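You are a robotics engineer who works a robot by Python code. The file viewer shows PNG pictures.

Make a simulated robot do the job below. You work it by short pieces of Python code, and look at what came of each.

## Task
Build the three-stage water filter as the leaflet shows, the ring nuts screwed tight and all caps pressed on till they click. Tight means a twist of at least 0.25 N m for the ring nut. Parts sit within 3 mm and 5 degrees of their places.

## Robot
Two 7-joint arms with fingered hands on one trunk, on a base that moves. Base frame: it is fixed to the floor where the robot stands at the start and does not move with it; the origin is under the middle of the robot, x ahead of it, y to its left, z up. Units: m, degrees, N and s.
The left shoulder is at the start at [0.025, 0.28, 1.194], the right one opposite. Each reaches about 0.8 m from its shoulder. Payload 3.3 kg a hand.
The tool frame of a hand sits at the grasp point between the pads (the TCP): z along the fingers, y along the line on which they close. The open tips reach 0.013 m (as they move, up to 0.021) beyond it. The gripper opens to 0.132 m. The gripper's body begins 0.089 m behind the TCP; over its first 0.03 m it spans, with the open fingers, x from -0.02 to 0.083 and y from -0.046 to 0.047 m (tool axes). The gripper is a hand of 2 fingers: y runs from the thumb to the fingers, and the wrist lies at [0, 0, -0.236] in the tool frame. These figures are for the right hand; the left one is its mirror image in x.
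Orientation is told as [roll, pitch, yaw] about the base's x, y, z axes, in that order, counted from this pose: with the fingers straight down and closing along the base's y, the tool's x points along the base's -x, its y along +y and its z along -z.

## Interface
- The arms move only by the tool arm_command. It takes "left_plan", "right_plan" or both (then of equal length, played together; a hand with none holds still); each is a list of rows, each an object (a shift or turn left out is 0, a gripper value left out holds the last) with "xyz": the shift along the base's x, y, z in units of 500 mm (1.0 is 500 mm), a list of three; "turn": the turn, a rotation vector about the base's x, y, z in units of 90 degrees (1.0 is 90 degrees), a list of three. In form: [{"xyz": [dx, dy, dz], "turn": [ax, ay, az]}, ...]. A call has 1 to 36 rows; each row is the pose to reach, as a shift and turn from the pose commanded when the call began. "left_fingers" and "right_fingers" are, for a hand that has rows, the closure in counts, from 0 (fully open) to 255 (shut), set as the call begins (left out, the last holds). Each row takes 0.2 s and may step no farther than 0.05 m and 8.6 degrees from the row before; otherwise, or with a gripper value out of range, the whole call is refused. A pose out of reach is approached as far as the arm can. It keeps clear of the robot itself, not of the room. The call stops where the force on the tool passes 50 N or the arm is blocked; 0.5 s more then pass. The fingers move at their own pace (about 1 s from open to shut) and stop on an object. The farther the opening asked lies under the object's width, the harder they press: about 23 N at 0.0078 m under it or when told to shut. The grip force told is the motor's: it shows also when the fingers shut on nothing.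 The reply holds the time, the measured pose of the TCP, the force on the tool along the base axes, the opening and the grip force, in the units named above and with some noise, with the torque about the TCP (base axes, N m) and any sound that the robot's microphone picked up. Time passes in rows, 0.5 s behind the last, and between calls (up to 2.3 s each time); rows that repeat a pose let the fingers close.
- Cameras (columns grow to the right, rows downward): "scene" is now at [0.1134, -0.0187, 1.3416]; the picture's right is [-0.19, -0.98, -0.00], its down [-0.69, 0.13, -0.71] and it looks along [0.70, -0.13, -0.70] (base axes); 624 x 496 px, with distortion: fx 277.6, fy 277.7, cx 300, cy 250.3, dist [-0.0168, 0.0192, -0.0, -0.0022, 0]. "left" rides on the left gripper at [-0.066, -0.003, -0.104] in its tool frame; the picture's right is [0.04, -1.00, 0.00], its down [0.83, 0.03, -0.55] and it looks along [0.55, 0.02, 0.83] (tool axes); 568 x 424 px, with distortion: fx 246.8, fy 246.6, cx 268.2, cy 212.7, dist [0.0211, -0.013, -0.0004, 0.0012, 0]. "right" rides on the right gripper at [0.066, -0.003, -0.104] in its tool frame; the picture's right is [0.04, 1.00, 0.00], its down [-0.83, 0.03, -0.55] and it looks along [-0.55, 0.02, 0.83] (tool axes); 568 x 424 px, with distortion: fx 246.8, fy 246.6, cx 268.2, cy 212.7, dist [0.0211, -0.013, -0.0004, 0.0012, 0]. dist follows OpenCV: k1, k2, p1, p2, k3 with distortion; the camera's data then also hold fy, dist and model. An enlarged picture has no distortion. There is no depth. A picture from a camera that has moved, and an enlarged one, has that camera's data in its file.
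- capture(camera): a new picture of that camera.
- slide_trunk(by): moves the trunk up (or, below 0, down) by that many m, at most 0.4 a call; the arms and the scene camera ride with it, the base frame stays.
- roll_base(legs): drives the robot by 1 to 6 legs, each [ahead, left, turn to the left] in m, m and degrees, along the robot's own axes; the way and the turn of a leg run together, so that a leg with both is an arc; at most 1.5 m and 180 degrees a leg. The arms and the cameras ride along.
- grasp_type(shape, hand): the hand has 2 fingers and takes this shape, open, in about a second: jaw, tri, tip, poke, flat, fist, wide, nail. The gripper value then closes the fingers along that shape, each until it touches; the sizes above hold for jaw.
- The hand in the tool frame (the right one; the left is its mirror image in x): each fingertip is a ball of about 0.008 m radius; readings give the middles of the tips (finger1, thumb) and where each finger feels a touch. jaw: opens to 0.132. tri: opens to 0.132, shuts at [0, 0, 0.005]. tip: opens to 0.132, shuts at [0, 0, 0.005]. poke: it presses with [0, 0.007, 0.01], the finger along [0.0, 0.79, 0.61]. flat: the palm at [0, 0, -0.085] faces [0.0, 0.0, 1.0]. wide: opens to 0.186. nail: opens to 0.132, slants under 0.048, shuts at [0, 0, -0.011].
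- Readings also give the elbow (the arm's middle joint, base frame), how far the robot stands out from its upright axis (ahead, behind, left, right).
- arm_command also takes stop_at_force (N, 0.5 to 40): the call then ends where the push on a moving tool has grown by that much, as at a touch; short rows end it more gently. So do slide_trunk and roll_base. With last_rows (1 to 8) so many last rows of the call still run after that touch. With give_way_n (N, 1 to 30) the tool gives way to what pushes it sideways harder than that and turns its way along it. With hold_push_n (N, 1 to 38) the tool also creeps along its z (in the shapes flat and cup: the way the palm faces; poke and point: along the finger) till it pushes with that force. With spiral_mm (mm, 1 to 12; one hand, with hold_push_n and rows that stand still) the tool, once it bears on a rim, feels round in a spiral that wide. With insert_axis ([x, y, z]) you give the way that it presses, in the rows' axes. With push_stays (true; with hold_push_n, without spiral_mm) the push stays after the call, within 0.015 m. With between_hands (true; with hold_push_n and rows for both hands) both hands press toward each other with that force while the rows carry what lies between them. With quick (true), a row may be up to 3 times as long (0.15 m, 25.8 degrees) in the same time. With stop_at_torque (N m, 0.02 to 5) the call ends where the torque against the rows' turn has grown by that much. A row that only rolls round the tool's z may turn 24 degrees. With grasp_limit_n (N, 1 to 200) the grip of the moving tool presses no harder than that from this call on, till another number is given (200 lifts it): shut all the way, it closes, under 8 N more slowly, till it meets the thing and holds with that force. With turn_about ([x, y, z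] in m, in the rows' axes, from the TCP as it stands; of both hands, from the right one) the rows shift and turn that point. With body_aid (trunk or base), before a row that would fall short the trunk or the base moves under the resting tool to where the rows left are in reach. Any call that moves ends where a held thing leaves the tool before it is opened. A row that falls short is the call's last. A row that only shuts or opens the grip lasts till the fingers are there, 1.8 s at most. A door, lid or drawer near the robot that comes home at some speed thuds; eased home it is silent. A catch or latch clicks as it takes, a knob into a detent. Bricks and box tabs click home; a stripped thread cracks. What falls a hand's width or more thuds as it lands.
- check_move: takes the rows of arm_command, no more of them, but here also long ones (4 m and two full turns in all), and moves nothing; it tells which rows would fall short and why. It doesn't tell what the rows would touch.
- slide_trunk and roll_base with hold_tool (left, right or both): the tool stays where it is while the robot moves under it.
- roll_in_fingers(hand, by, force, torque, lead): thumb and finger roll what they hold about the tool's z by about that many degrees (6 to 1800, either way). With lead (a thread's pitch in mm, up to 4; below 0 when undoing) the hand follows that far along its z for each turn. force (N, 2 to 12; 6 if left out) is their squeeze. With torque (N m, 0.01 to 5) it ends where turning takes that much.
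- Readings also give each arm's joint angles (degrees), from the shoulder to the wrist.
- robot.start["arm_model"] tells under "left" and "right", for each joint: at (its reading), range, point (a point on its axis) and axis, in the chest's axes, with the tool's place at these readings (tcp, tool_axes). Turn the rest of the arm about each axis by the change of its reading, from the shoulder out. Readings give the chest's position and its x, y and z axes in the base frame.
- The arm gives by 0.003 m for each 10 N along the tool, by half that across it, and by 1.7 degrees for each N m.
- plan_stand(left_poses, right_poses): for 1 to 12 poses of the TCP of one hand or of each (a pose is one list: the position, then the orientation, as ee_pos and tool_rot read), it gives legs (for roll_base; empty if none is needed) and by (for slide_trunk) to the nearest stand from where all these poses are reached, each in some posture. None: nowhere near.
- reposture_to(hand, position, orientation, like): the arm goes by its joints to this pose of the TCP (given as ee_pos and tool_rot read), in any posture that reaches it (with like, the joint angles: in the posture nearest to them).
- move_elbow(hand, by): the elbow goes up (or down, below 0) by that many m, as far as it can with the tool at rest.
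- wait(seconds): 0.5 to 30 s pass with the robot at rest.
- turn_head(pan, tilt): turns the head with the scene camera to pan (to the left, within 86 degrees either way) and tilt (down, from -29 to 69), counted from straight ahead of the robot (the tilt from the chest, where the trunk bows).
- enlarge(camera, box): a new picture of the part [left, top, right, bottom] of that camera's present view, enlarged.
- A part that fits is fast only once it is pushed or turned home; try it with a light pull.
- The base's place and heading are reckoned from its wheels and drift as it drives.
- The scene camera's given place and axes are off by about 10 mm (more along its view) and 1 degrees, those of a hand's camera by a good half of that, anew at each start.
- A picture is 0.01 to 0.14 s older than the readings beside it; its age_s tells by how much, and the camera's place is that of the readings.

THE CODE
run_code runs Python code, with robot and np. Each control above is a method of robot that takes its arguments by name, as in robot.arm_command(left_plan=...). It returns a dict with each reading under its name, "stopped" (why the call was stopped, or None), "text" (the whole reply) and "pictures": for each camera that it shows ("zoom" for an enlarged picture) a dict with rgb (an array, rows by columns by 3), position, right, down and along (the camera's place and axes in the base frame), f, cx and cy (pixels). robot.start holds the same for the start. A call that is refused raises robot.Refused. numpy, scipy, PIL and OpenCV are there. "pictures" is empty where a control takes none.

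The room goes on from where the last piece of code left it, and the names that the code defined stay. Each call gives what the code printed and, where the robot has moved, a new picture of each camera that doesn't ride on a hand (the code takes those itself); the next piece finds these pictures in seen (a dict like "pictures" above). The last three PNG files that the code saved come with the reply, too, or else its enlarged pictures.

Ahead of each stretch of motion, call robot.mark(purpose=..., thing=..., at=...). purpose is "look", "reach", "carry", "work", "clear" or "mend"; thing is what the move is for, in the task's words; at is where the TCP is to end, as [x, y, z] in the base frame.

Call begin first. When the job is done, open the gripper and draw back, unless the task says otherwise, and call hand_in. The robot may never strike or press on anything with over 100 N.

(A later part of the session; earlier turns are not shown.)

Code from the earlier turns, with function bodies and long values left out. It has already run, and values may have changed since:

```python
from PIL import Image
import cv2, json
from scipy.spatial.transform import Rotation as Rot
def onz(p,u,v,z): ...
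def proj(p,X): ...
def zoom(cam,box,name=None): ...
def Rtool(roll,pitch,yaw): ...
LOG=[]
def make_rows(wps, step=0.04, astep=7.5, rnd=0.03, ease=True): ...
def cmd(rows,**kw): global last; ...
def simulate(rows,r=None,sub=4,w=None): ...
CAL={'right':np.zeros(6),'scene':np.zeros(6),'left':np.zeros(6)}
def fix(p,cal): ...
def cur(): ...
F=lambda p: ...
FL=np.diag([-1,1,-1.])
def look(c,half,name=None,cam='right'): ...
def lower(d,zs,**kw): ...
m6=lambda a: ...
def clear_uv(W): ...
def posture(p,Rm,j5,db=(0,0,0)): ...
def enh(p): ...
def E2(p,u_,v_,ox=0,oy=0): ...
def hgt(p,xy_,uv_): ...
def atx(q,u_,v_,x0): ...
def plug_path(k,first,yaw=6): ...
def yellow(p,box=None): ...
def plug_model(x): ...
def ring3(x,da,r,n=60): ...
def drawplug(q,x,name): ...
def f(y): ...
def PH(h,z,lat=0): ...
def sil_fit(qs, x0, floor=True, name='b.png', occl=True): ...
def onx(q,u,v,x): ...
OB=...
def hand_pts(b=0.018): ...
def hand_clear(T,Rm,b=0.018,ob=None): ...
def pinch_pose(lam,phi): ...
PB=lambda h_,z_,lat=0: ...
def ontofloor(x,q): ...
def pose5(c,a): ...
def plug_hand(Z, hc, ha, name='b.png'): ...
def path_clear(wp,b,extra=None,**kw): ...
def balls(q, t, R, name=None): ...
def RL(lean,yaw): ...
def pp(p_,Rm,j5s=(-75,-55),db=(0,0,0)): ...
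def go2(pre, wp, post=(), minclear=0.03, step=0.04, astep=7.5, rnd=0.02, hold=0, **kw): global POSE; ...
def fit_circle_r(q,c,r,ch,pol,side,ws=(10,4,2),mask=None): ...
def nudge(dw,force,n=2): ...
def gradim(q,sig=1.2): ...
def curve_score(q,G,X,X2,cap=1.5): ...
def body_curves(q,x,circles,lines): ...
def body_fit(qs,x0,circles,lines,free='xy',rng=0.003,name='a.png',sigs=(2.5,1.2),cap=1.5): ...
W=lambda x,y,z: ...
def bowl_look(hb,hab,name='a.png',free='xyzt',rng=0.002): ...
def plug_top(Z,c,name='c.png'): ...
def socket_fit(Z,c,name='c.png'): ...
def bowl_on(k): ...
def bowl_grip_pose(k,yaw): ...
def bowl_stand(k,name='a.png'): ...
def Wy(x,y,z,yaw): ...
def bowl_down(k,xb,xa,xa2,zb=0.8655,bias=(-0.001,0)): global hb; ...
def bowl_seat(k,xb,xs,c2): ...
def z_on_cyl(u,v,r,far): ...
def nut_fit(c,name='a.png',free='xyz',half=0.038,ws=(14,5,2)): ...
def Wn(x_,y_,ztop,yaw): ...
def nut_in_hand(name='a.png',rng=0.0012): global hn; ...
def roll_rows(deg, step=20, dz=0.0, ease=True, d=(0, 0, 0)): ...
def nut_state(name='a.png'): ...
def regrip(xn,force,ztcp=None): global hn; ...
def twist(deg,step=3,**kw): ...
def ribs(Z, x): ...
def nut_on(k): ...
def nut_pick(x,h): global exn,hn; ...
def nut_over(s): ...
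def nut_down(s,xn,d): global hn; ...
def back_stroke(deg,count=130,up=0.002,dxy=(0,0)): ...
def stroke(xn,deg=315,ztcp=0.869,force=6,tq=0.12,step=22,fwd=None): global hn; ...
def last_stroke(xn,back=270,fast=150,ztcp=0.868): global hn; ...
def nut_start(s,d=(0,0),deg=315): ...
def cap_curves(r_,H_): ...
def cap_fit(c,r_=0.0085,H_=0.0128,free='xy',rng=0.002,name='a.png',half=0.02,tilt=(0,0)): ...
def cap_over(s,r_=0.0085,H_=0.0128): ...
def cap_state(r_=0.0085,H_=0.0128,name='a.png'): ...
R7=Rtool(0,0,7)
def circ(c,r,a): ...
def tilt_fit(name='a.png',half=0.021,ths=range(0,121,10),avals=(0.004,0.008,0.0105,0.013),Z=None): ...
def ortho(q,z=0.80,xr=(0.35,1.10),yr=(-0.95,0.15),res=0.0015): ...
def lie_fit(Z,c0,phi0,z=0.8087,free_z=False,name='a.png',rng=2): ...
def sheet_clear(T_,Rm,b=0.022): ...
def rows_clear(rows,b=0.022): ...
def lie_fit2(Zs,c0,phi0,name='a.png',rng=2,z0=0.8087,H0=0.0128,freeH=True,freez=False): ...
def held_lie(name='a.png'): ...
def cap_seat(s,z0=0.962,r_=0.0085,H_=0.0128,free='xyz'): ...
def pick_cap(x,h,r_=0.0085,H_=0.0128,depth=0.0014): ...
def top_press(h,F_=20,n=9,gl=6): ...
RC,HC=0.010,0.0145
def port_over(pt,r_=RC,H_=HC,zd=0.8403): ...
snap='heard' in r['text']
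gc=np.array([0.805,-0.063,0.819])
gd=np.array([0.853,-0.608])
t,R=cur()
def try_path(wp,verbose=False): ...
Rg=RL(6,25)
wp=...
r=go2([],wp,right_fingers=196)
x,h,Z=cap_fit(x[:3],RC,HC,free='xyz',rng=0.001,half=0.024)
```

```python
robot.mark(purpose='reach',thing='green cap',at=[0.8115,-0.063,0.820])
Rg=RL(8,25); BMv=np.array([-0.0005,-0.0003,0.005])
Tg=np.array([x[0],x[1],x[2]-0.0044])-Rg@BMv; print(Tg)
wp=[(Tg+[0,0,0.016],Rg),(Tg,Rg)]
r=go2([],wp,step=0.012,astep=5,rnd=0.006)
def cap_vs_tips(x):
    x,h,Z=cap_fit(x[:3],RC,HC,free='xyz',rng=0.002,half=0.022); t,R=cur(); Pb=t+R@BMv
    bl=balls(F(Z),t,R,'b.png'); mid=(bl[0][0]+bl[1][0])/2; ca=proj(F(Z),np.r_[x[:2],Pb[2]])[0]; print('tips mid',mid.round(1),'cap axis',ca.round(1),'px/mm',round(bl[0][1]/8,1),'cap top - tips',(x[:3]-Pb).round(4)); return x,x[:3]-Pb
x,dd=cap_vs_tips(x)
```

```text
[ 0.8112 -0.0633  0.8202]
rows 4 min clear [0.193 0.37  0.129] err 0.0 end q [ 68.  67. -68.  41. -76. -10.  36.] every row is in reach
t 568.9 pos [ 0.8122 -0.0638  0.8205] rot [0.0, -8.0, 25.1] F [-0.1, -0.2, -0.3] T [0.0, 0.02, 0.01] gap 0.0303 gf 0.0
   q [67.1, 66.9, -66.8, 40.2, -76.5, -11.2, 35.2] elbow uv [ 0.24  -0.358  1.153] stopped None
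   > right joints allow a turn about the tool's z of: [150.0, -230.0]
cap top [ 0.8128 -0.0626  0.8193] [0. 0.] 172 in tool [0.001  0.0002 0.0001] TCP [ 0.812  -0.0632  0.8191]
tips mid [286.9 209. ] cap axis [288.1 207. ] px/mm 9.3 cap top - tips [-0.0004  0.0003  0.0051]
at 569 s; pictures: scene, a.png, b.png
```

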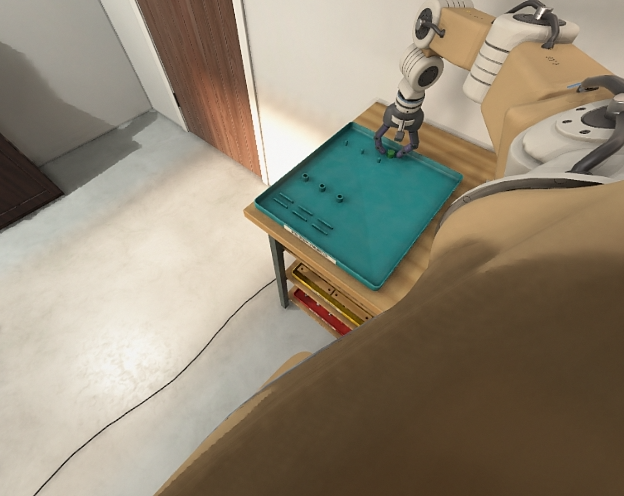

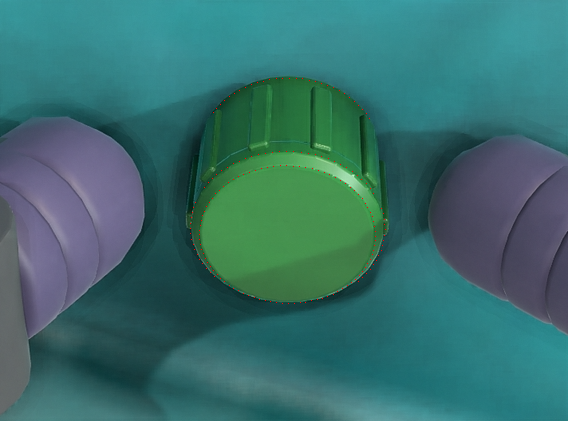

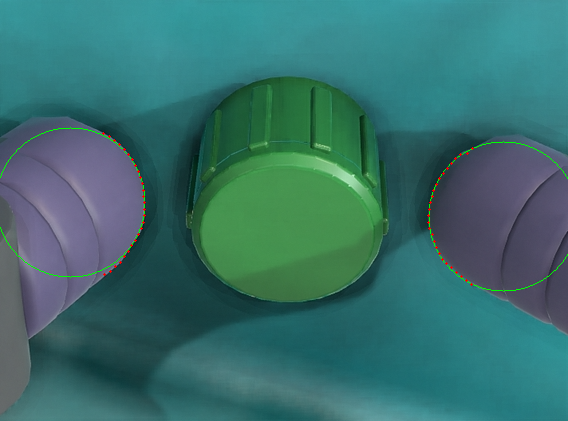

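```python
r=nudge(np.array([-0.0002,0.0001,0.0005]),3,3)
OB.pop('green',None)
robot.mark(purpose='carry',thing='green cap onto the green port',at=[0.853,-0.608,0.858])
r=cmd([{'xyz':[0,0,0.005/0.5]},{'xyz':[-0.0005/0.5,-0.001/0.5,0.015/0.5]},{'xyz':[-0.002/0.5,-0.004/0.5,0.028/0.5]}])
hn=FL@np.array([0.001,0.0003,-0.0002])
xc,Z=cap_state(RC,HC)
t,R=cur(); hn=R.T@(xc[:3]-t); print(hn)
OB['gd']=(gd[0],gd[1],0.006,0.851)
def Wl(x_,y_,ztop,lean,yaw):
    Rk=RL(lean,yaw); return (np.array([x_,y_,ztop])-Rk@hn,Rk)
wp=[Wl(0.775,-0.22,0.852,3,12),Wl(0.765,-0.34,0.862,0,7),Wl(0.797,-0.47,0.874,0,10),Wl(0.820,-0.585,0.876,2,35),Wl(gd[0],gd[1],0.874,7,55)]
rows=make_rows(wp,0.04,7.5,0.02); o=simulate(rows)
for a,r_ in zip(o,rows):
    T_=t+np.array(r_['xyz'])*0.5; Rm=Rot.from_rotvec(np.array(r_['turn'])*np.pi/2).as_matrix()@R
    print(T_.round(3),a[0].round(0),round(a[1],4),np.round(a[2],3),[float(v) for v in sheet_clear(T_,Rm,0.017)])
print(robot.check_move(right_plan=rows)['text'][:300])
print(path_clear(wp,0.017,extra=[np.r_[hn+np.array([0,0,HC]),RC]],step=0.04,astep=7.5,rnd=0.02))
```

```text
t 570.3 pos [ 0.8119 -0.0637  0.8204] rot [0.0, -8.0, 25.2] F [0.7, -0.3, -0.9] T [-0.02, -0.01, -0.02] gap 0.0161 gf 3.2
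   q [67.0, 66.9, -66.7, 40.3, -76.5, -11.2, 35.3] elbow uv [ 0.241 -0.357  1.152] stopped None
   > right_mean force: [-0.31, 0.02, -0.15]
   > right_touch: [[-0.001, 0.0091, 0.0041], [0.0007, -0.0107, 0.0044]]
   > right joints allow a turn about the tool's z of: [150.0, -230.0]
t 571.4 pos [ 0.8108 -0.0672  0.8469] rot [0.1, -8.0, 25.1] F [0.6, 0.0, 0.7] T [0.0, -0.01, 0.0] gap 0.0161 gf 3.0
   q [70.4, 70.0, -68.2, 46.1, -80.0, -11.5, 38.8] elbow uv [ 0.244 -0.372  1.169] stopped None
   > right_touch: [[-0.0006, 0.0089, 0.0047], [0.0011, -0.0108, 0.0039]]
   > right joints allow a turn about the tool's z of: [140.0, -220.0]
TCP [ 0.8094 -0.0684  0.8467] cap top [ 0.811  -0.0681  0.8467] tilt [-0.1  0.9] in tool [ 0.0015 -0.0003 -0.0003] [[0.0, 0.0158, 0.0052], [0.0, -0.0168, 0.0041]]
[-0.0015 -0.0003  0.0003]
[ 0.804 -0.091  0.848] [ 66.  76. -66.  56. -81. -10.  46.] 0.0 [0.185 0.366 0.111] [0.336, 0.37, 0.221, 0.0306]
[ 0.795 -0.128  0.849] [ 60.  84. -65.  70. -79.  -6.  56.] 0.0 [0.172 0.366 0.094] [0.302, 0.338, 0.187, 0.0319]
[ 0.786 -0.165  0.85 ] [ 56.  92. -68.  82. -75.  -2.  64.] 0.0 [0.153 0.358 0.086] [0.269, 0.306, 0.154, 0.0332]
[ 0.778 -0.203  0.852] [ 54.  99. -72.  91. -70.   2.  71.] 0.0 [0.134 0.326 0.087] [0.235, 0.27, 0.123, 0.0346]
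[ 0.772 -0.24   0.854] [ 54. 106. -77.  98. -65.   4.  74.] 0.0 [0.116 0.293 0.092] [0.203, 0.233, 0.095, 0.0369]
[ 0.769 -0.279  0.857] [ 54. 112. -82. 102. -60.   6.  74.] 0.0 [0.103 0.263 0.099] [0.171, 0.195, 0.071, 0.0401]
[ 0.765 -0.317  0.86 ] [ 55. 119. -87. 106. -57.   8.  72.] 0.0 [0.094 0.236 0.106] [0.142, 0.158, 0.053, 0.0433]
[ 0.767 -0.355  0.864] [ 56. 124. -92. 106. -54.  10.  68.] 0.0 [0.09  0.214 0.101] [0.119, 0.12, 0.043, 0.0466]
[ 0.776 -0.392  0.867] [ 56. 128. -97. 105. -51.  12.  62.] 0.0 [0.09  0.197 0.095] [0.106, 0.082, 0.039, 0.0501]
[ 0.785 -0.429  0.87 ] [  56.  132. -101.  102.  -48.   15.   55.] 0.0 [0.093 0.185 0.091] [0.101, 0.044, 0.036, 0.0535]
[ 0.794 -0.466  0.874] [  57.  134. -106.   98.  -46.   18.   47.] 0.0 [0.097 0.176 0.095] [0.105, 0.007, 0.032, 0.0567]
[ 0.802 -0.502  0.875] [  57.  136. -111.   94.  -42.   21.   36.] 0.0 [0.099 0.17  0.097] [0.107, -0.027, 0.035, 0.0578]
[ 0.808 -0.535  0.875] [  57.  137. -116.   89.  -38.   25.   25.] 0.0 [0.102 0.167 0.095] [0.108, -0.052, 0.024, 0.0583]
[ 0.815 -0.568  0.876] [  57.  138. -121.   83.  -34.   29.   14.] 0.0 [0.105 0.168 0.093] [0.11, -0.052, 0.027, 0.0589]
[ 0.824 -0.588  0.876] [  59.  137. -126.   78.  -30.   33.    5.] 0.0 [0.109 0.173 0.09 ] [0.113, -0.052, 0.03, 0.0588]
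[ 0.836 -0.598  0.875] [  60.  136. -130.   73.  -27.   37.   -2.] 0.0 [0.113 0.179 0.089] [0.119, -0.052, 0.03, 0.0581]
[ 0.847 -0.606  0.874] [  62.  134. -134.   67.  -23.   42.   -9.] 0.0 [0.118 0.189 0.086] [0.126, -0.052, 0.031, 0.0574]
[ 0.852 -0.609  0.874] [  63.  134. -135.   64.  -21.   44.  -12.] 0.0 [0.121 0.193 0.084] [0.129, -0.052, 0.032, 0.0572]
every row is in reach
right fingertips at the last pose, as now bent (base frame): [[0.84, -0.6, 0.87], [0.866, -0.618, 0.871]]
{'gd': (0.0066, 16), 'part-gd': (0.0086, 17)}
at 571 s; pictures: scene, b.png, a.png
```

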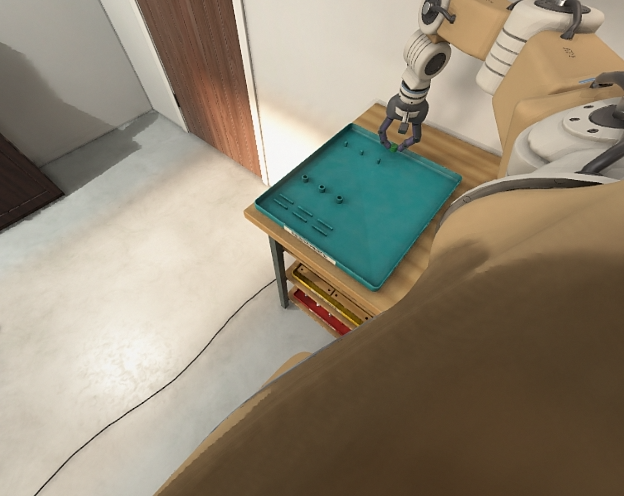

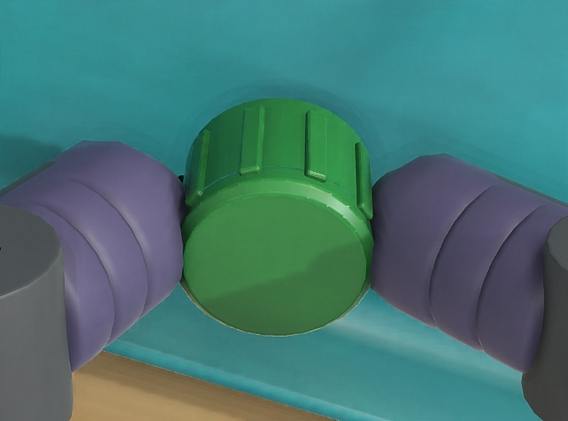

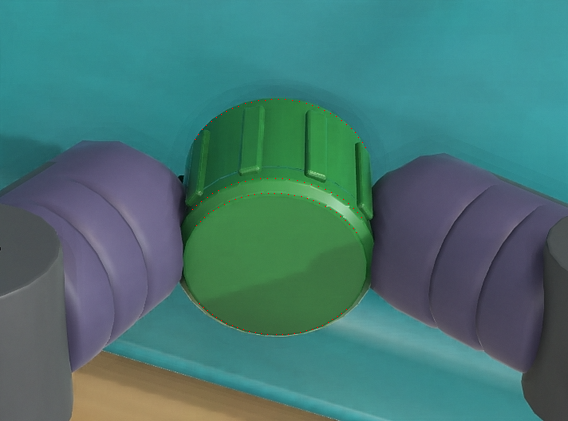

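```python
wp[-1]=Wl(gd[0],gd[1],0.874,8,55)
r=go2([],wp)
xc,bot,xp,xq=port_over(gd)
```

```text
rows 18 min clear [0.09  0.167 0.082] err 0.0 end q [  64.  134. -135.   65.  -21.   44.  -12.] every row is in reach
t 576.0 pos [ 0.8518 -0.6103  0.8746] rot [0.0, -7.8, 55.0] F [-0.2, -0.7, 0.2] T [-0.02, -0.01, -0.03] gap 0.016 gf 3.2
   q [64.2, 134.8, -134.2, 65.2, -22.6, 42.5, -13.0] elbow uv [ 0.173 -0.662  1.273] stopped None
   > right_touch: [[-0.0007, 0.0095, 0.0043], [-0.0003, -0.0102, 0.0026]]
   > right joints allow a turn about the tool's z of: [240.0, -170.0]
cap top [ 0.8517 -0.608   0.8733] tilt [-1.9  0.8] bottom [ 0.8515 -0.6085  0.8588] in tool [ 0.0026 -0.0001 -0.0004] | port [ 0.8492 -0.6104] 67 free z [ 0.8476 -0.6133  0.8465] | d [-0.0023 -0.0019]
at 576 s; pictures: scene, c.png, a.png, b.png
```

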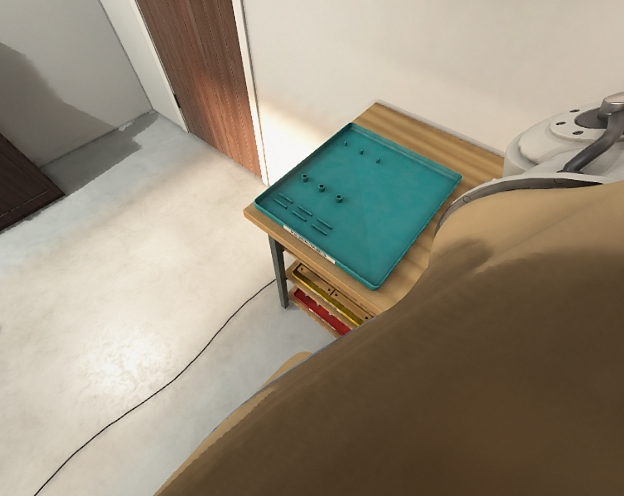

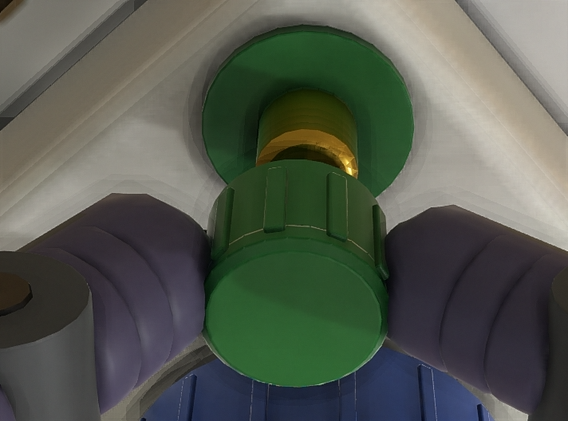

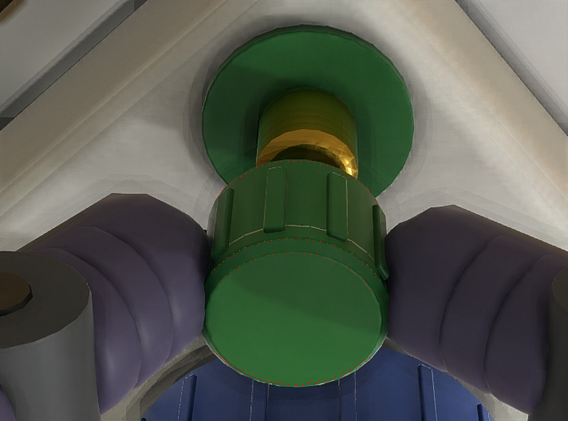

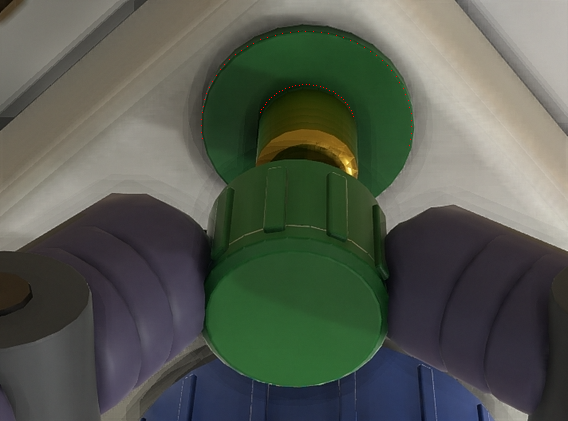

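```python
t,R=cur(); hn=R.T@(xc[:3]-t)
r=lower([-0.0019,-0.0012],[0.003,0.0058])
xc,bot,xp,xq=port_over([0.850,-0.6095])
```

```text
t 576.7 pos [ 0.8509 -0.6094  0.8684] rot [0.0, -7.8, 55.0] F [1.0, -0.2, -0.4] T [-0.02, -0.02, 0.03] gap 0.016 gf 2.5
   q [65.2, 134.6, -134.9, 65.1, -22.4, 42.0, -13.1] elbow uv [ 0.176 -0.663  1.269] stopped None
   > right_touch: [[-0.001, 0.0092, 0.004], [-0.0011, -0.0096, 0.0034]]
   > right joints allow a turn about the tool's z of: [240.0, -170.0]
cap top [ 0.8518 -0.6074  0.8671] tilt [-1.5  1.2] bottom [ 0.8515 -0.6078  0.8527] in tool [ 0.0026 -0.     -0.0004] | port [ 0.8501 -0.6095] 69 free z [ 0.8485 -0.6116  0.8455] | d [-0.0014 -0.0018]
at 577 s; pictures: scene, c.png, a.png, b.png
```

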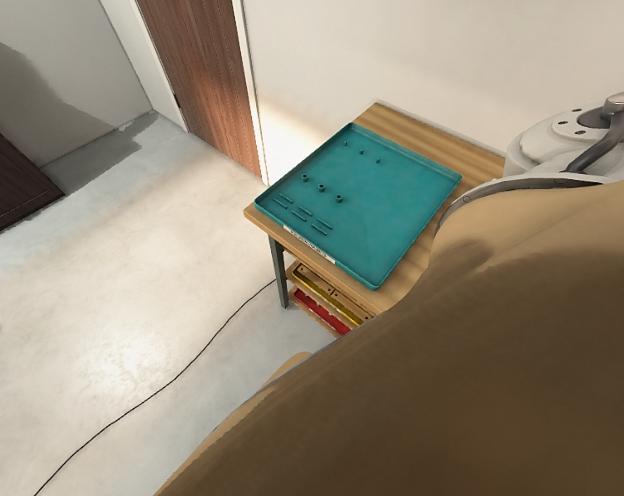

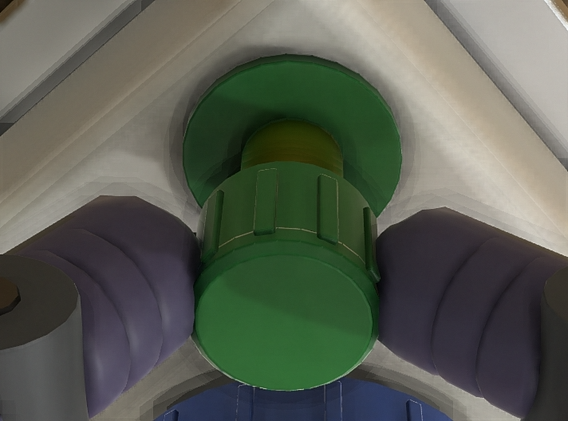

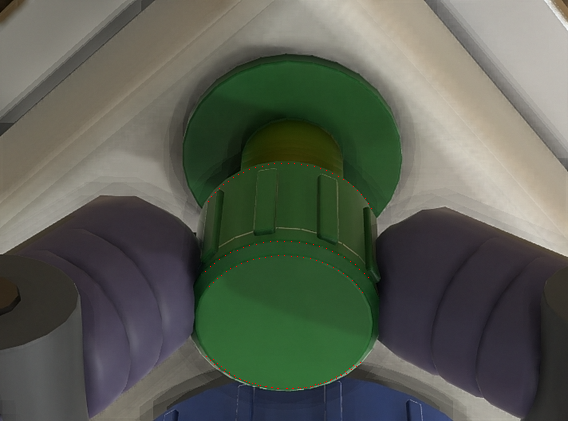

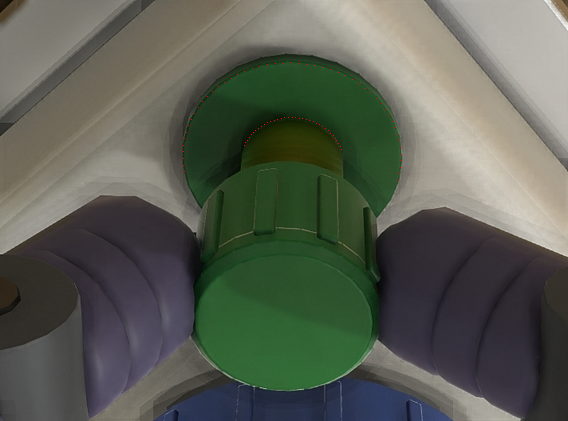

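```python
r=lower([-0.0014,-0.0017],[0.0005])
xc,bot,xp,xq=port_over([0.850,-0.6095])
d=xp[:2]-bot[:2]
if np.linalg.norm(d)<0.0013:
    dz=bot[2]-0.8427
    r=lower(d*0.6,[dz*f_ for f_ in (0.2,0.4,0.6,0.8,0.9,1.0)],stop_at_force=1.5)
    t,R=cur(); Z=look(t+[0,0,-0.012],0.024,'c.png'); t,R=cur(); q=F(Z)
    xc,sc=body_fit([q],np.r_[t+R@hn,0,0],[(-HC,RC,2,62),(0,RC-0.001,2,60),(0,RC-0.001,125,178),(-0.001,RC,2,55),(-0.001,RC,125,178)],[],'xyt',rng=0.001,name='a.png',cap=4)
    print(xc[:3],np.degrees(xc[3:]).round(1),(FL@R.T@(xc[:3]-t)).round(4))
```

```text
t 577.2 pos [ 0.849  -0.6124  0.8669] rot [-0.2, -7.8, 54.8] F [0.2, 0.0, -0.2] T [-0.03, 0.01, -0.01] gap 0.016 gf 2.9
   q [65.3, 134.9, -135.2, 65.2, -22.3, 41.9, -13.3] elbow uv [ 0.172 -0.665  1.268] stopped None
   > right_touch: [[-0.0009, 0.0096, 0.0041], [0.0, -0.0099, 0.0025]]
   > right joints allow a turn about the tool's z of: [240.0, -170.0]
cap top [ 0.8504 -0.6101  0.8674] tilt [-2.   0.8] bottom [ 0.8502 -0.6106  0.8529] in tool [ 0.0026 -0.0001 -0.0004] | port [ 0.8499 -0.6106] 61 free z [ 0.8479 -0.6149  0.8487] | d [-0.0002 -0.    ]
t 578.7 pos [ 0.8492 -0.6115  0.8579] rot [-0.2, -7.8, 54.8] F [-0.4, 1.0, 0.2] T [-0.01, 0.01, 0.01] gap 0.016 gf 3.5
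   q [67.2, 134.2, -136.6, 64.3, -22.2, 41.3, -13.5] elbow uv [ 0.176 -0.664  1.262] stopped None
   > right_touch: [[-0.0003, 0.0093, 0.0039], [0.0001, -0.0103, 0.0031]]
   > right joints allow a turn about the tool's z of: [250.0, -170.0]
[ 0.8519 -0.6096  0.8578] [ 1.1 -1.6] [ 0.0025 -0.0002 -0.0004]
at 579 s; pictures: scene, b.png, c.png, a.png
```

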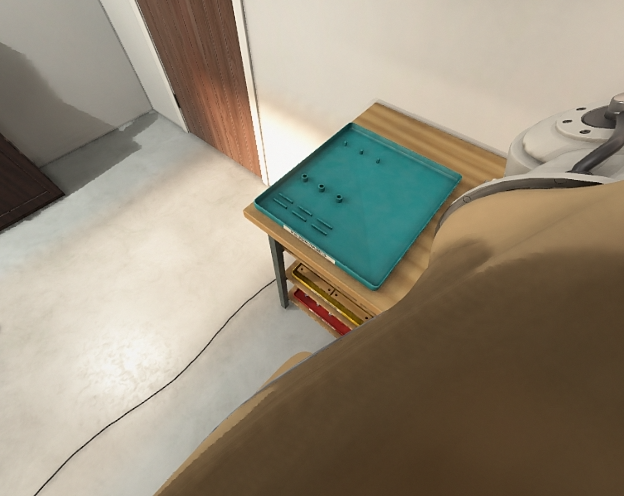

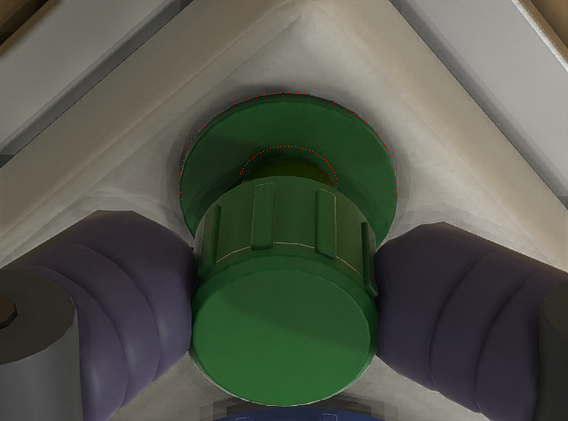

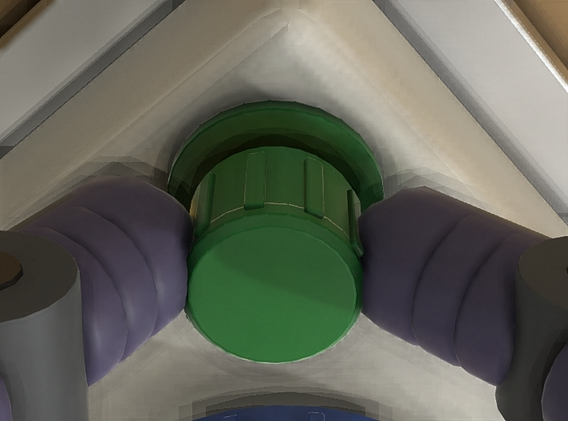

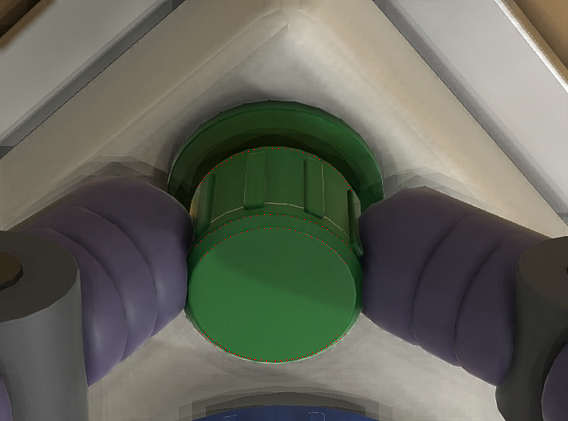

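```python
t,R=cur(); Rv=RL(2.5,55); rv=Rot.from_matrix(Rv@RL(8,55).T).as_rotvec()/(np.pi/2); e1=np.array([np.cos(np.radians(55)),np.sin(np.radians(55)),0])
rows=[{'xyz':[0,0,0]},{'xyz':[0,0,0.002/0.5]},{'xyz':((e1*0.001+[0,0,0.010])/0.5).tolist(),'turn':(rv*0.5).tolist()},{'xyz':((e1*0.002+[0,0,0.017])/0.5).tolist(),'turn':rv.tolist()}]
rows_clear(rows,0.022); print(robot.check_move(right_plan=rows)['text'].split('\n')[0], hand_clear(t+e1*0.002+[0,0,0.008],Rv,0.009))
r=cmd(rows,right_fingers=204)
xc,h=cap_seat([0.851,-0.610],0.857,RC,HC,free='xyzt')
xc,h=cap_seat([0.851,-0.610],0.857,RC,HC,free='xyz')
```

```text
[ 0.85  -0.612  0.858] [  67.  134. -137.   64.  -22.   41.  -13.] 0.0 [0.134 0.202 0.069] sheet/prop/bowls/table [0.123, -0.052, 0.033, 0.041]
[ 0.85  -0.612  0.86 ] [  67.  134. -136.   64.  -22.   41.  -13.] 0.0 [0.133 0.2   0.07 ] sheet/prop/bowls/table [0.123, -0.052, 0.033, 0.043]
[ 0.851 -0.611  0.868] [  64.  133. -135.   65.  -24.   42.  -12.] 0.0 [0.123 0.198 0.081] sheet/prop/bowls/table [0.132, -0.052, 0.029, 0.051]
[ 0.851 -0.61   0.875] [  61.  131. -134.   65.  -25.   43.  -11.] 0.0 [0.115 0.198 0.091] sheet/prop/bowls/table [0.14, -0.052, 0.025, 0.0579]
every row is in reach {'gd': 0.0}
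t 580.5 pos [ 0.8508 -0.6091  0.875 ] rot [0.1, -2.4, 54.8] F [-0.8, 0.3, 0.1] T [0.0, 0.0, 0.0] gap 0.026 gf 0.1
   q [60.8, 130.5, -134.0, 64.0, -25.4, 43.5, -11.4] elbow uv [ 0.192 -0.645  1.273] stopped None
   > right joints allow a turn about the tool's z of: [230.0, -180.0]
cap top [ 0.8508 -0.6095  0.8572] [-1.4  0.4] TCP [ 0.8499 -0.6099  0.8754] in tool [ 0.0001 -0.0005 -0.0182] [[0.0003, 0.0209, 0.0056], [0.0002, -0.0206, 0.0036]]
cap top [ 0.8508 -0.6098  0.8575] [0. 0.] TCP [ 0.8499 -0.6099  0.8754] in tool [-0.0001 -0.0007 -0.0179] [[0.0003, 0.0209, 0.0056], [0.0002, -0.0206, 0.0036]]
at 581 s; pictures: scene, b.png, a.png
```

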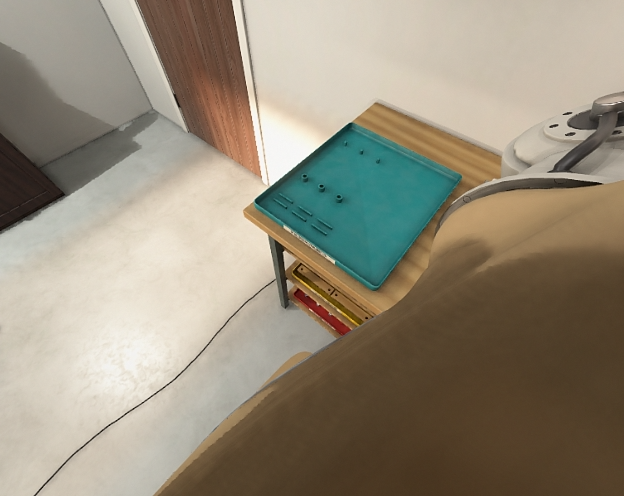

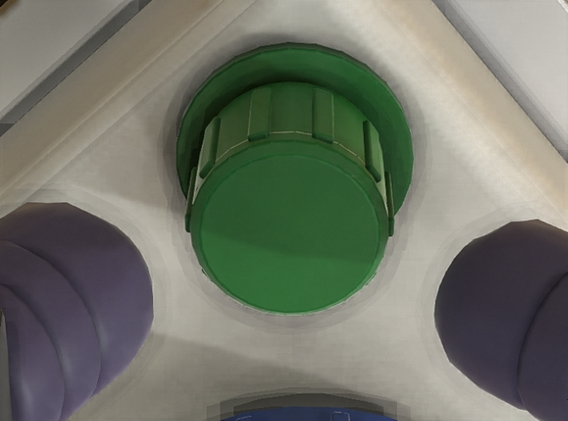

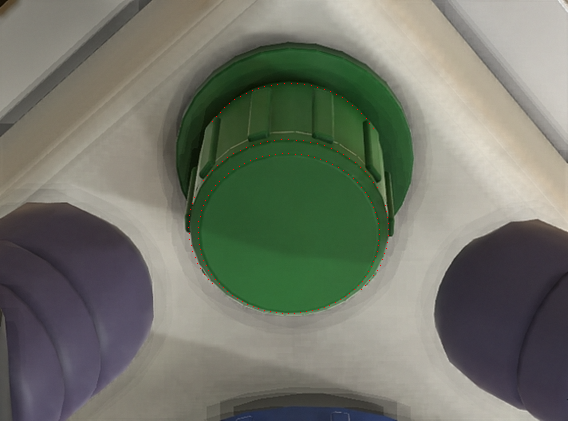

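```python
robot.mark(purpose='work',thing='press the green cap on till it clicks, with the shut fingertips on its top',at=[0.851,-0.610,0.868])
r=top_press(h,gl=12)
t,R=cur(); Z=look([0.851,-0.610,0.852],0.024,'b.png'); t,R=cur(); print(t)
snap='heard' in r['text']
if snap: robot.mark(purpose='clear',thing='green cap',at=[0.85,-0.611,0.88])
r=cmd([{'xyz':[0,0,0.008/0.5]}]+([{'xyz':[-0.001/0.5,-0.001/0.5,0.018/0.5]}] if snap else []))
Z=look([0.851,-0.610,0.850],0.024,'a.png')
```

```text
t 581.4 pos [ 0.8492 -0.6092  0.872 ] rot [0.1, -2.4, 54.8] F [0.0, -0.8, 0.5] T [0.0, -0.01, 0.01] gap 0.0015 gf 0.1
   q [61.2, 130.5, -134.3, 64.0, -25.4, 43.2, -11.4] elbow uv [ 0.191 -0.644  1.272] stopped None
   > right joints allow a turn about the tool's z of: [240.0, -180.0]
t 583.3 pos [ 0.8508 -0.6116  0.8679] rot [-0.2, -2.4, 54.7] F [1.0, 2.3, 19.3] T [-0.01, 0.03, 0.0] gap 0.0 gf 12.4
   q [63.0, 129.5, -136.0, 62.1, -25.1, 43.6, -11.6] elbow uv [ 0.191 -0.642  1.264] stopped None
   > right_mean force: [0.21, 1.19, 16.91]
   > right joints allow a turn about the tool's z of: [240.0, -170.0]
   > heard: snap
[[0.0001, 0.0046, 0.0057], [0.0, -0.0053, 0.0036]]
[ 0.8494 -0.6101  0.8679]
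t 584.3 pos [ 0.8485 -0.6109  0.8787] rot [0.2, -2.3, 54.8] F [0.0, 0.3, -0.5] T [0.06, 0.04, 0.0] gap 0.0 gf 11.6
   q [60.1, 131.0, -133.5, 64.6, -25.5, 43.6, -11.5] elbow uv [ 0.187 -0.643  1.275] stopped None
   > right joints allow a turn about the tool's z of: [230.0, -180.0]
at 584 s; pictures: scene, b.png, a.png
```

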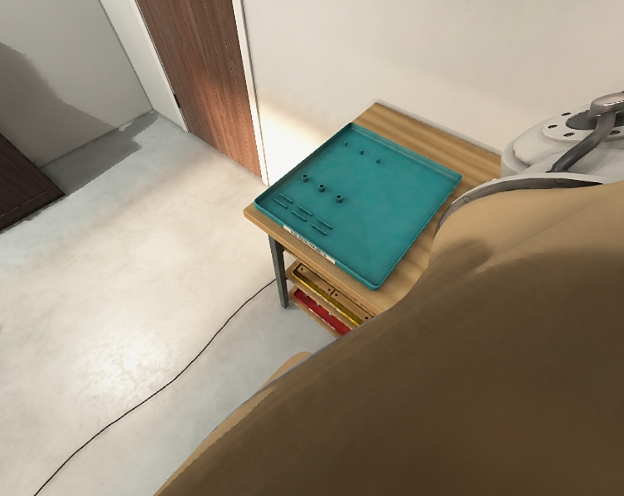

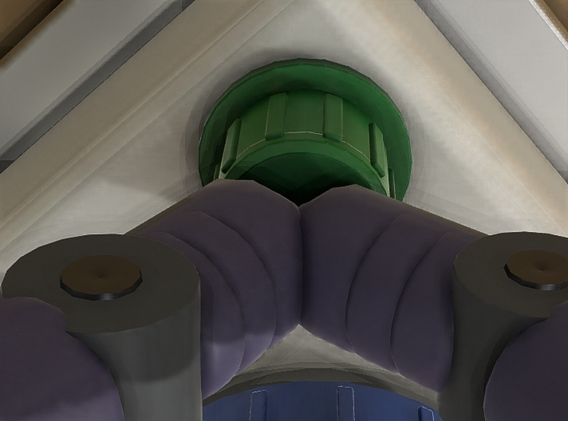

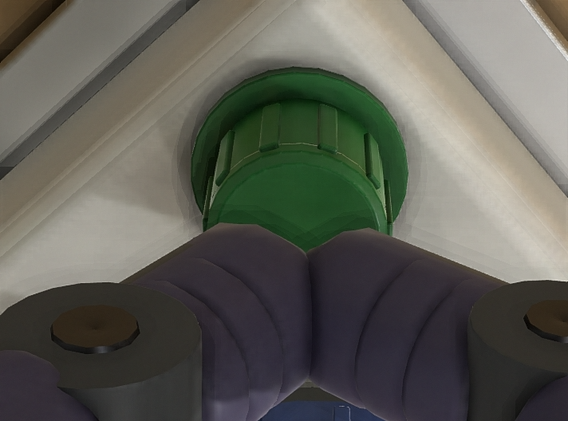

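```python
OB['gd']=(0.8508,-0.6098,0.0105,0.856)
robot.mark(purpose='clear',thing='finished water filter',at=[0.70,-0.36,0.90])
wp=[(np.array([0.818,-0.588,0.884]),RL(0,38)),(np.array([0.788,-0.49,0.89]),RL(0,14)),(np.array([0.745,-0.41,0.895]),R7),(np.array([0.70,-0.355,0.90]),R7)]
rows=make_rows(wp,0.04,7.5,0.02); rows_clear(rows,0.074)
pc=path_clear(wp,0.074,step=0.04,astep=7.5,rnd=0.02); print(pc, path_clear(wp,0.04,step=0.04,astep=7.5,rnd=0.02))
assert all(v[0]>0.006 for v in pc.values())
r=go2([],wp,right_fingers=0,grasp_limit_n=200)
pr=robot.capture(camera='right')['pictures']['right']; Image.fromarray(cv2.resize(pr['rgb'],None,fx=2,fy=2,interpolation=cv2.INTER_CUBIC)).save('a.png')
```

```text
[ 0.841 -0.604  0.879] [  59.  132. -131.   69.  -28.   41.   -8.] 0.0 [0.11  0.189 0.095] sheet/prop/bowls/table [0.133, -0.052, 0.028, 0.0622]
[ 0.828 -0.595  0.882] [  57.  135. -126.   75.  -31.   37.   -1.] 0.0 [0.105 0.179 0.097] sheet/prop/bowls/table [0.123, -0.052, 0.03, 0.0648]
[ 0.817 -0.58   0.884] [  56.  137. -122.   80.  -35.   33.    7.] 0.0 [0.102 0.17  0.098] sheet/prop/bowls/table [0.112, -0.052, 0.031, 0.0672]
[ 0.807 -0.553  0.886] [  55.  138. -116.   87.  -38.   28.   17.] 0.0 [0.1   0.164 0.099] sheet/prop/bowls/table [0.104, -0.052, 0.03, 0.0691]
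[ 0.799 -0.524  0.888] [  55.  139. -111.   93.  -42.   24.   27.] 0.0 [0.098 0.161 0.093] sheet/prop/bowls/table [0.097, -0.048, 0.032, 0.0709]
[ 0.788 -0.494  0.89 ] [  55.  139. -106.   98.  -45.   21.   39.] 0.0 [0.097 0.16  0.086] sheet/prop/bowls/table [0.091, -0.017, 0.042, 0.0728]
[ 0.772 -0.46   0.892] [  55.  139. -101.  106.  -48.   17.   49.] 0.0 [0.096 0.16  0.073] sheet/prop/bowls/table [0.079, -0.012, 0.058, 0.0749]
[ 0.754 -0.427  0.894] [ 54. 138. -96. 112. -50.  13.  59.] 0.0 [0.094 0.163 0.061] sheet/prop/bowls/table [0.068, 0.021, 0.073, 0.0769]
[ 0.733 -0.396  0.896] [ 54. 136. -91. 118. -53.  10.  69.] 0.0 [0.091 0.167 0.055] sheet/prop/bowls/table [0.059, 0.054, 0.089, 0.0793]
[ 0.71  -0.367  0.899] [ 53. 134. -86. 125. -55.   7.  77.] 0.0 [0.085 0.173 0.058] sheet/prop/bowls/table [0.065, 0.085, 0.108, 0.0819]
[ 0.7   -0.355  0.9  ] [ 52. 133. -84. 127. -56.   7.  81.] 0.0 [0.083 0.177 0.063] sheet/prop/bowls/table [0.071, 0.098, 0.117, 0.083]
{'gd': (0.0129, 3)} {'gd': (0.0094, 1)}
rows 11 min clear [0.083 0.16  0.055] err 0.0 end q [ 52. 133. -84. 127. -56.   7.  81.] every row is in reach
t 586.9 pos [ 0.7006 -0.3547  0.8994] rot [-0.3, 0.3, 7.2] F [0.1, 0.2, -0.3] T [0.04, 0.01, 0.01] gap 0.1309 gf 0.2
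   q [51.8, 132.4, -83.5, 126.7, -55.8, 6.7, 81.1] elbow uv [ 0.189 -0.618  1.314] stopped None
   > right joints allow a turn about the tool's z of: [90.0, -250.0]
at 587 s; pictures: scene, a.png
```

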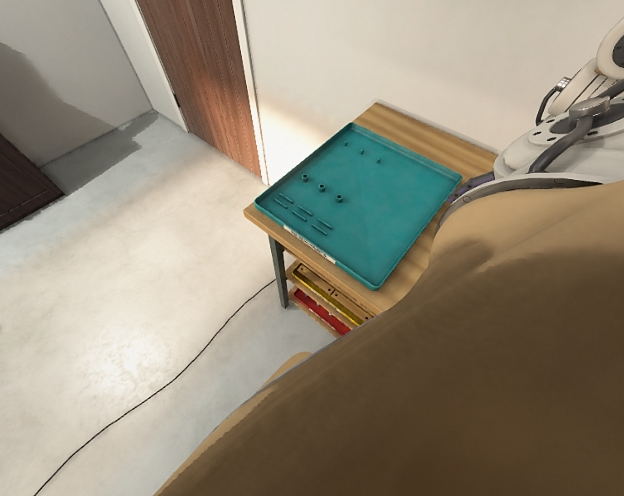

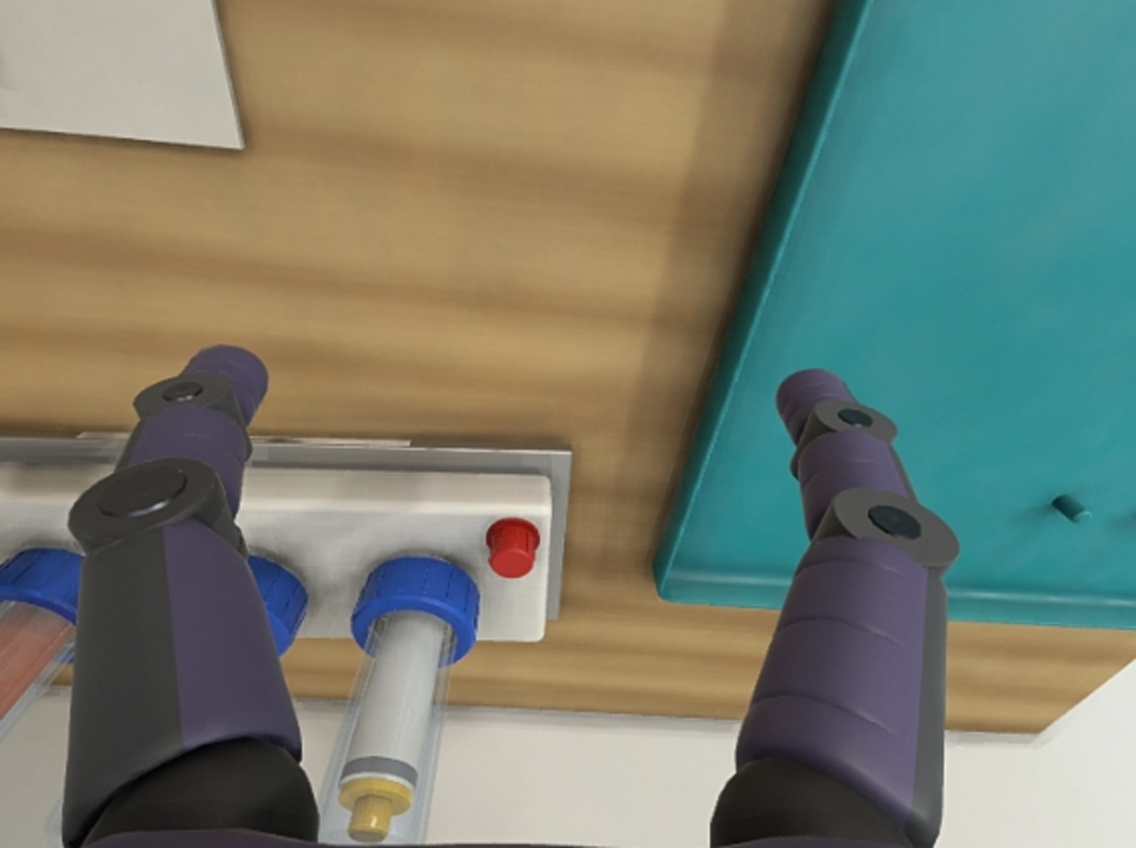

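```python
q=fix(pr,CAL['right']); print('plate corner now',onz(q,121,74,0.802),'before [0.671 -0.466]')
Z=look([0.8132,-0.344,0.848],0.024,'a.png'); xr,sc=body_fit([F(Z)],np.r_[0.8132,-0.344,0.855,0,0],cap_curves(RC,HC),[],'xyt',rng=0.003,name=None,cap=4); print('red',xr[:3],np.degrees(xr[3:]).round(1))
Z=look([0.86,-0.39,0.89],0.075,'b.png')
z3=zoom('left',[500,285,568,336],'c.png')
print([ (l.get('time'),[ln for ln in l['text'].split('\n') if ln.startswith('heard')]) for l in LOG if 'heard' in l.get('text','')])
```

```text
plate corner now [ 0.6712 -0.4635  0.802 ] before [0.671 -0.466]
red [ 0.8127 -0.3429  0.855 ] [-0.   0.7]
[(457.2, ['heard: snap']), (488.3, ['heard: thud']), (529.2, ['heard: snap']), (546.2, ['heard: snap']), (563.4, ['heard: snap']), (583.3, ['heard: snap'])]
at 587 s; pictures: a.png, b.png, c.png
```

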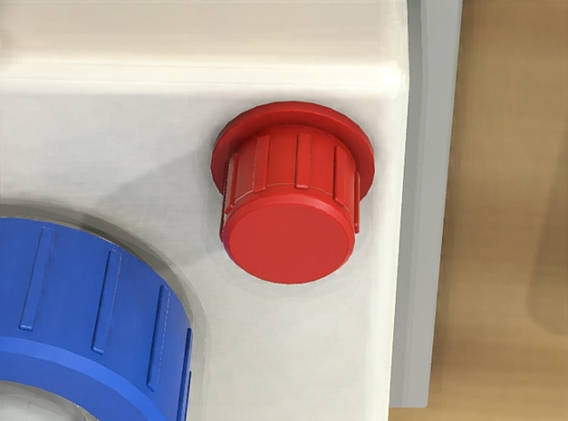

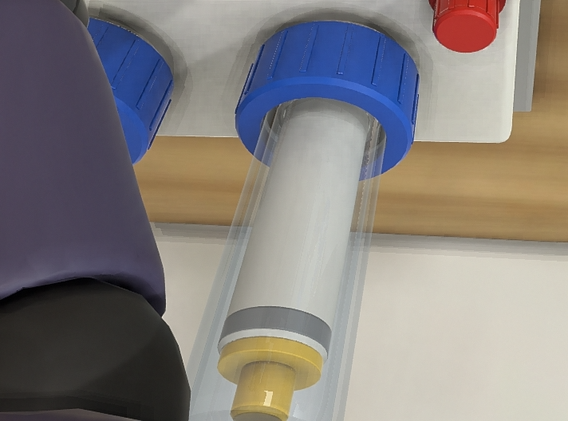

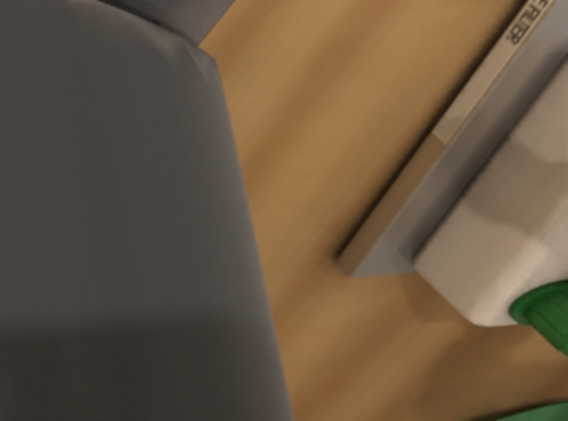

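Request:
hand_in()

```text
Handed in.
```

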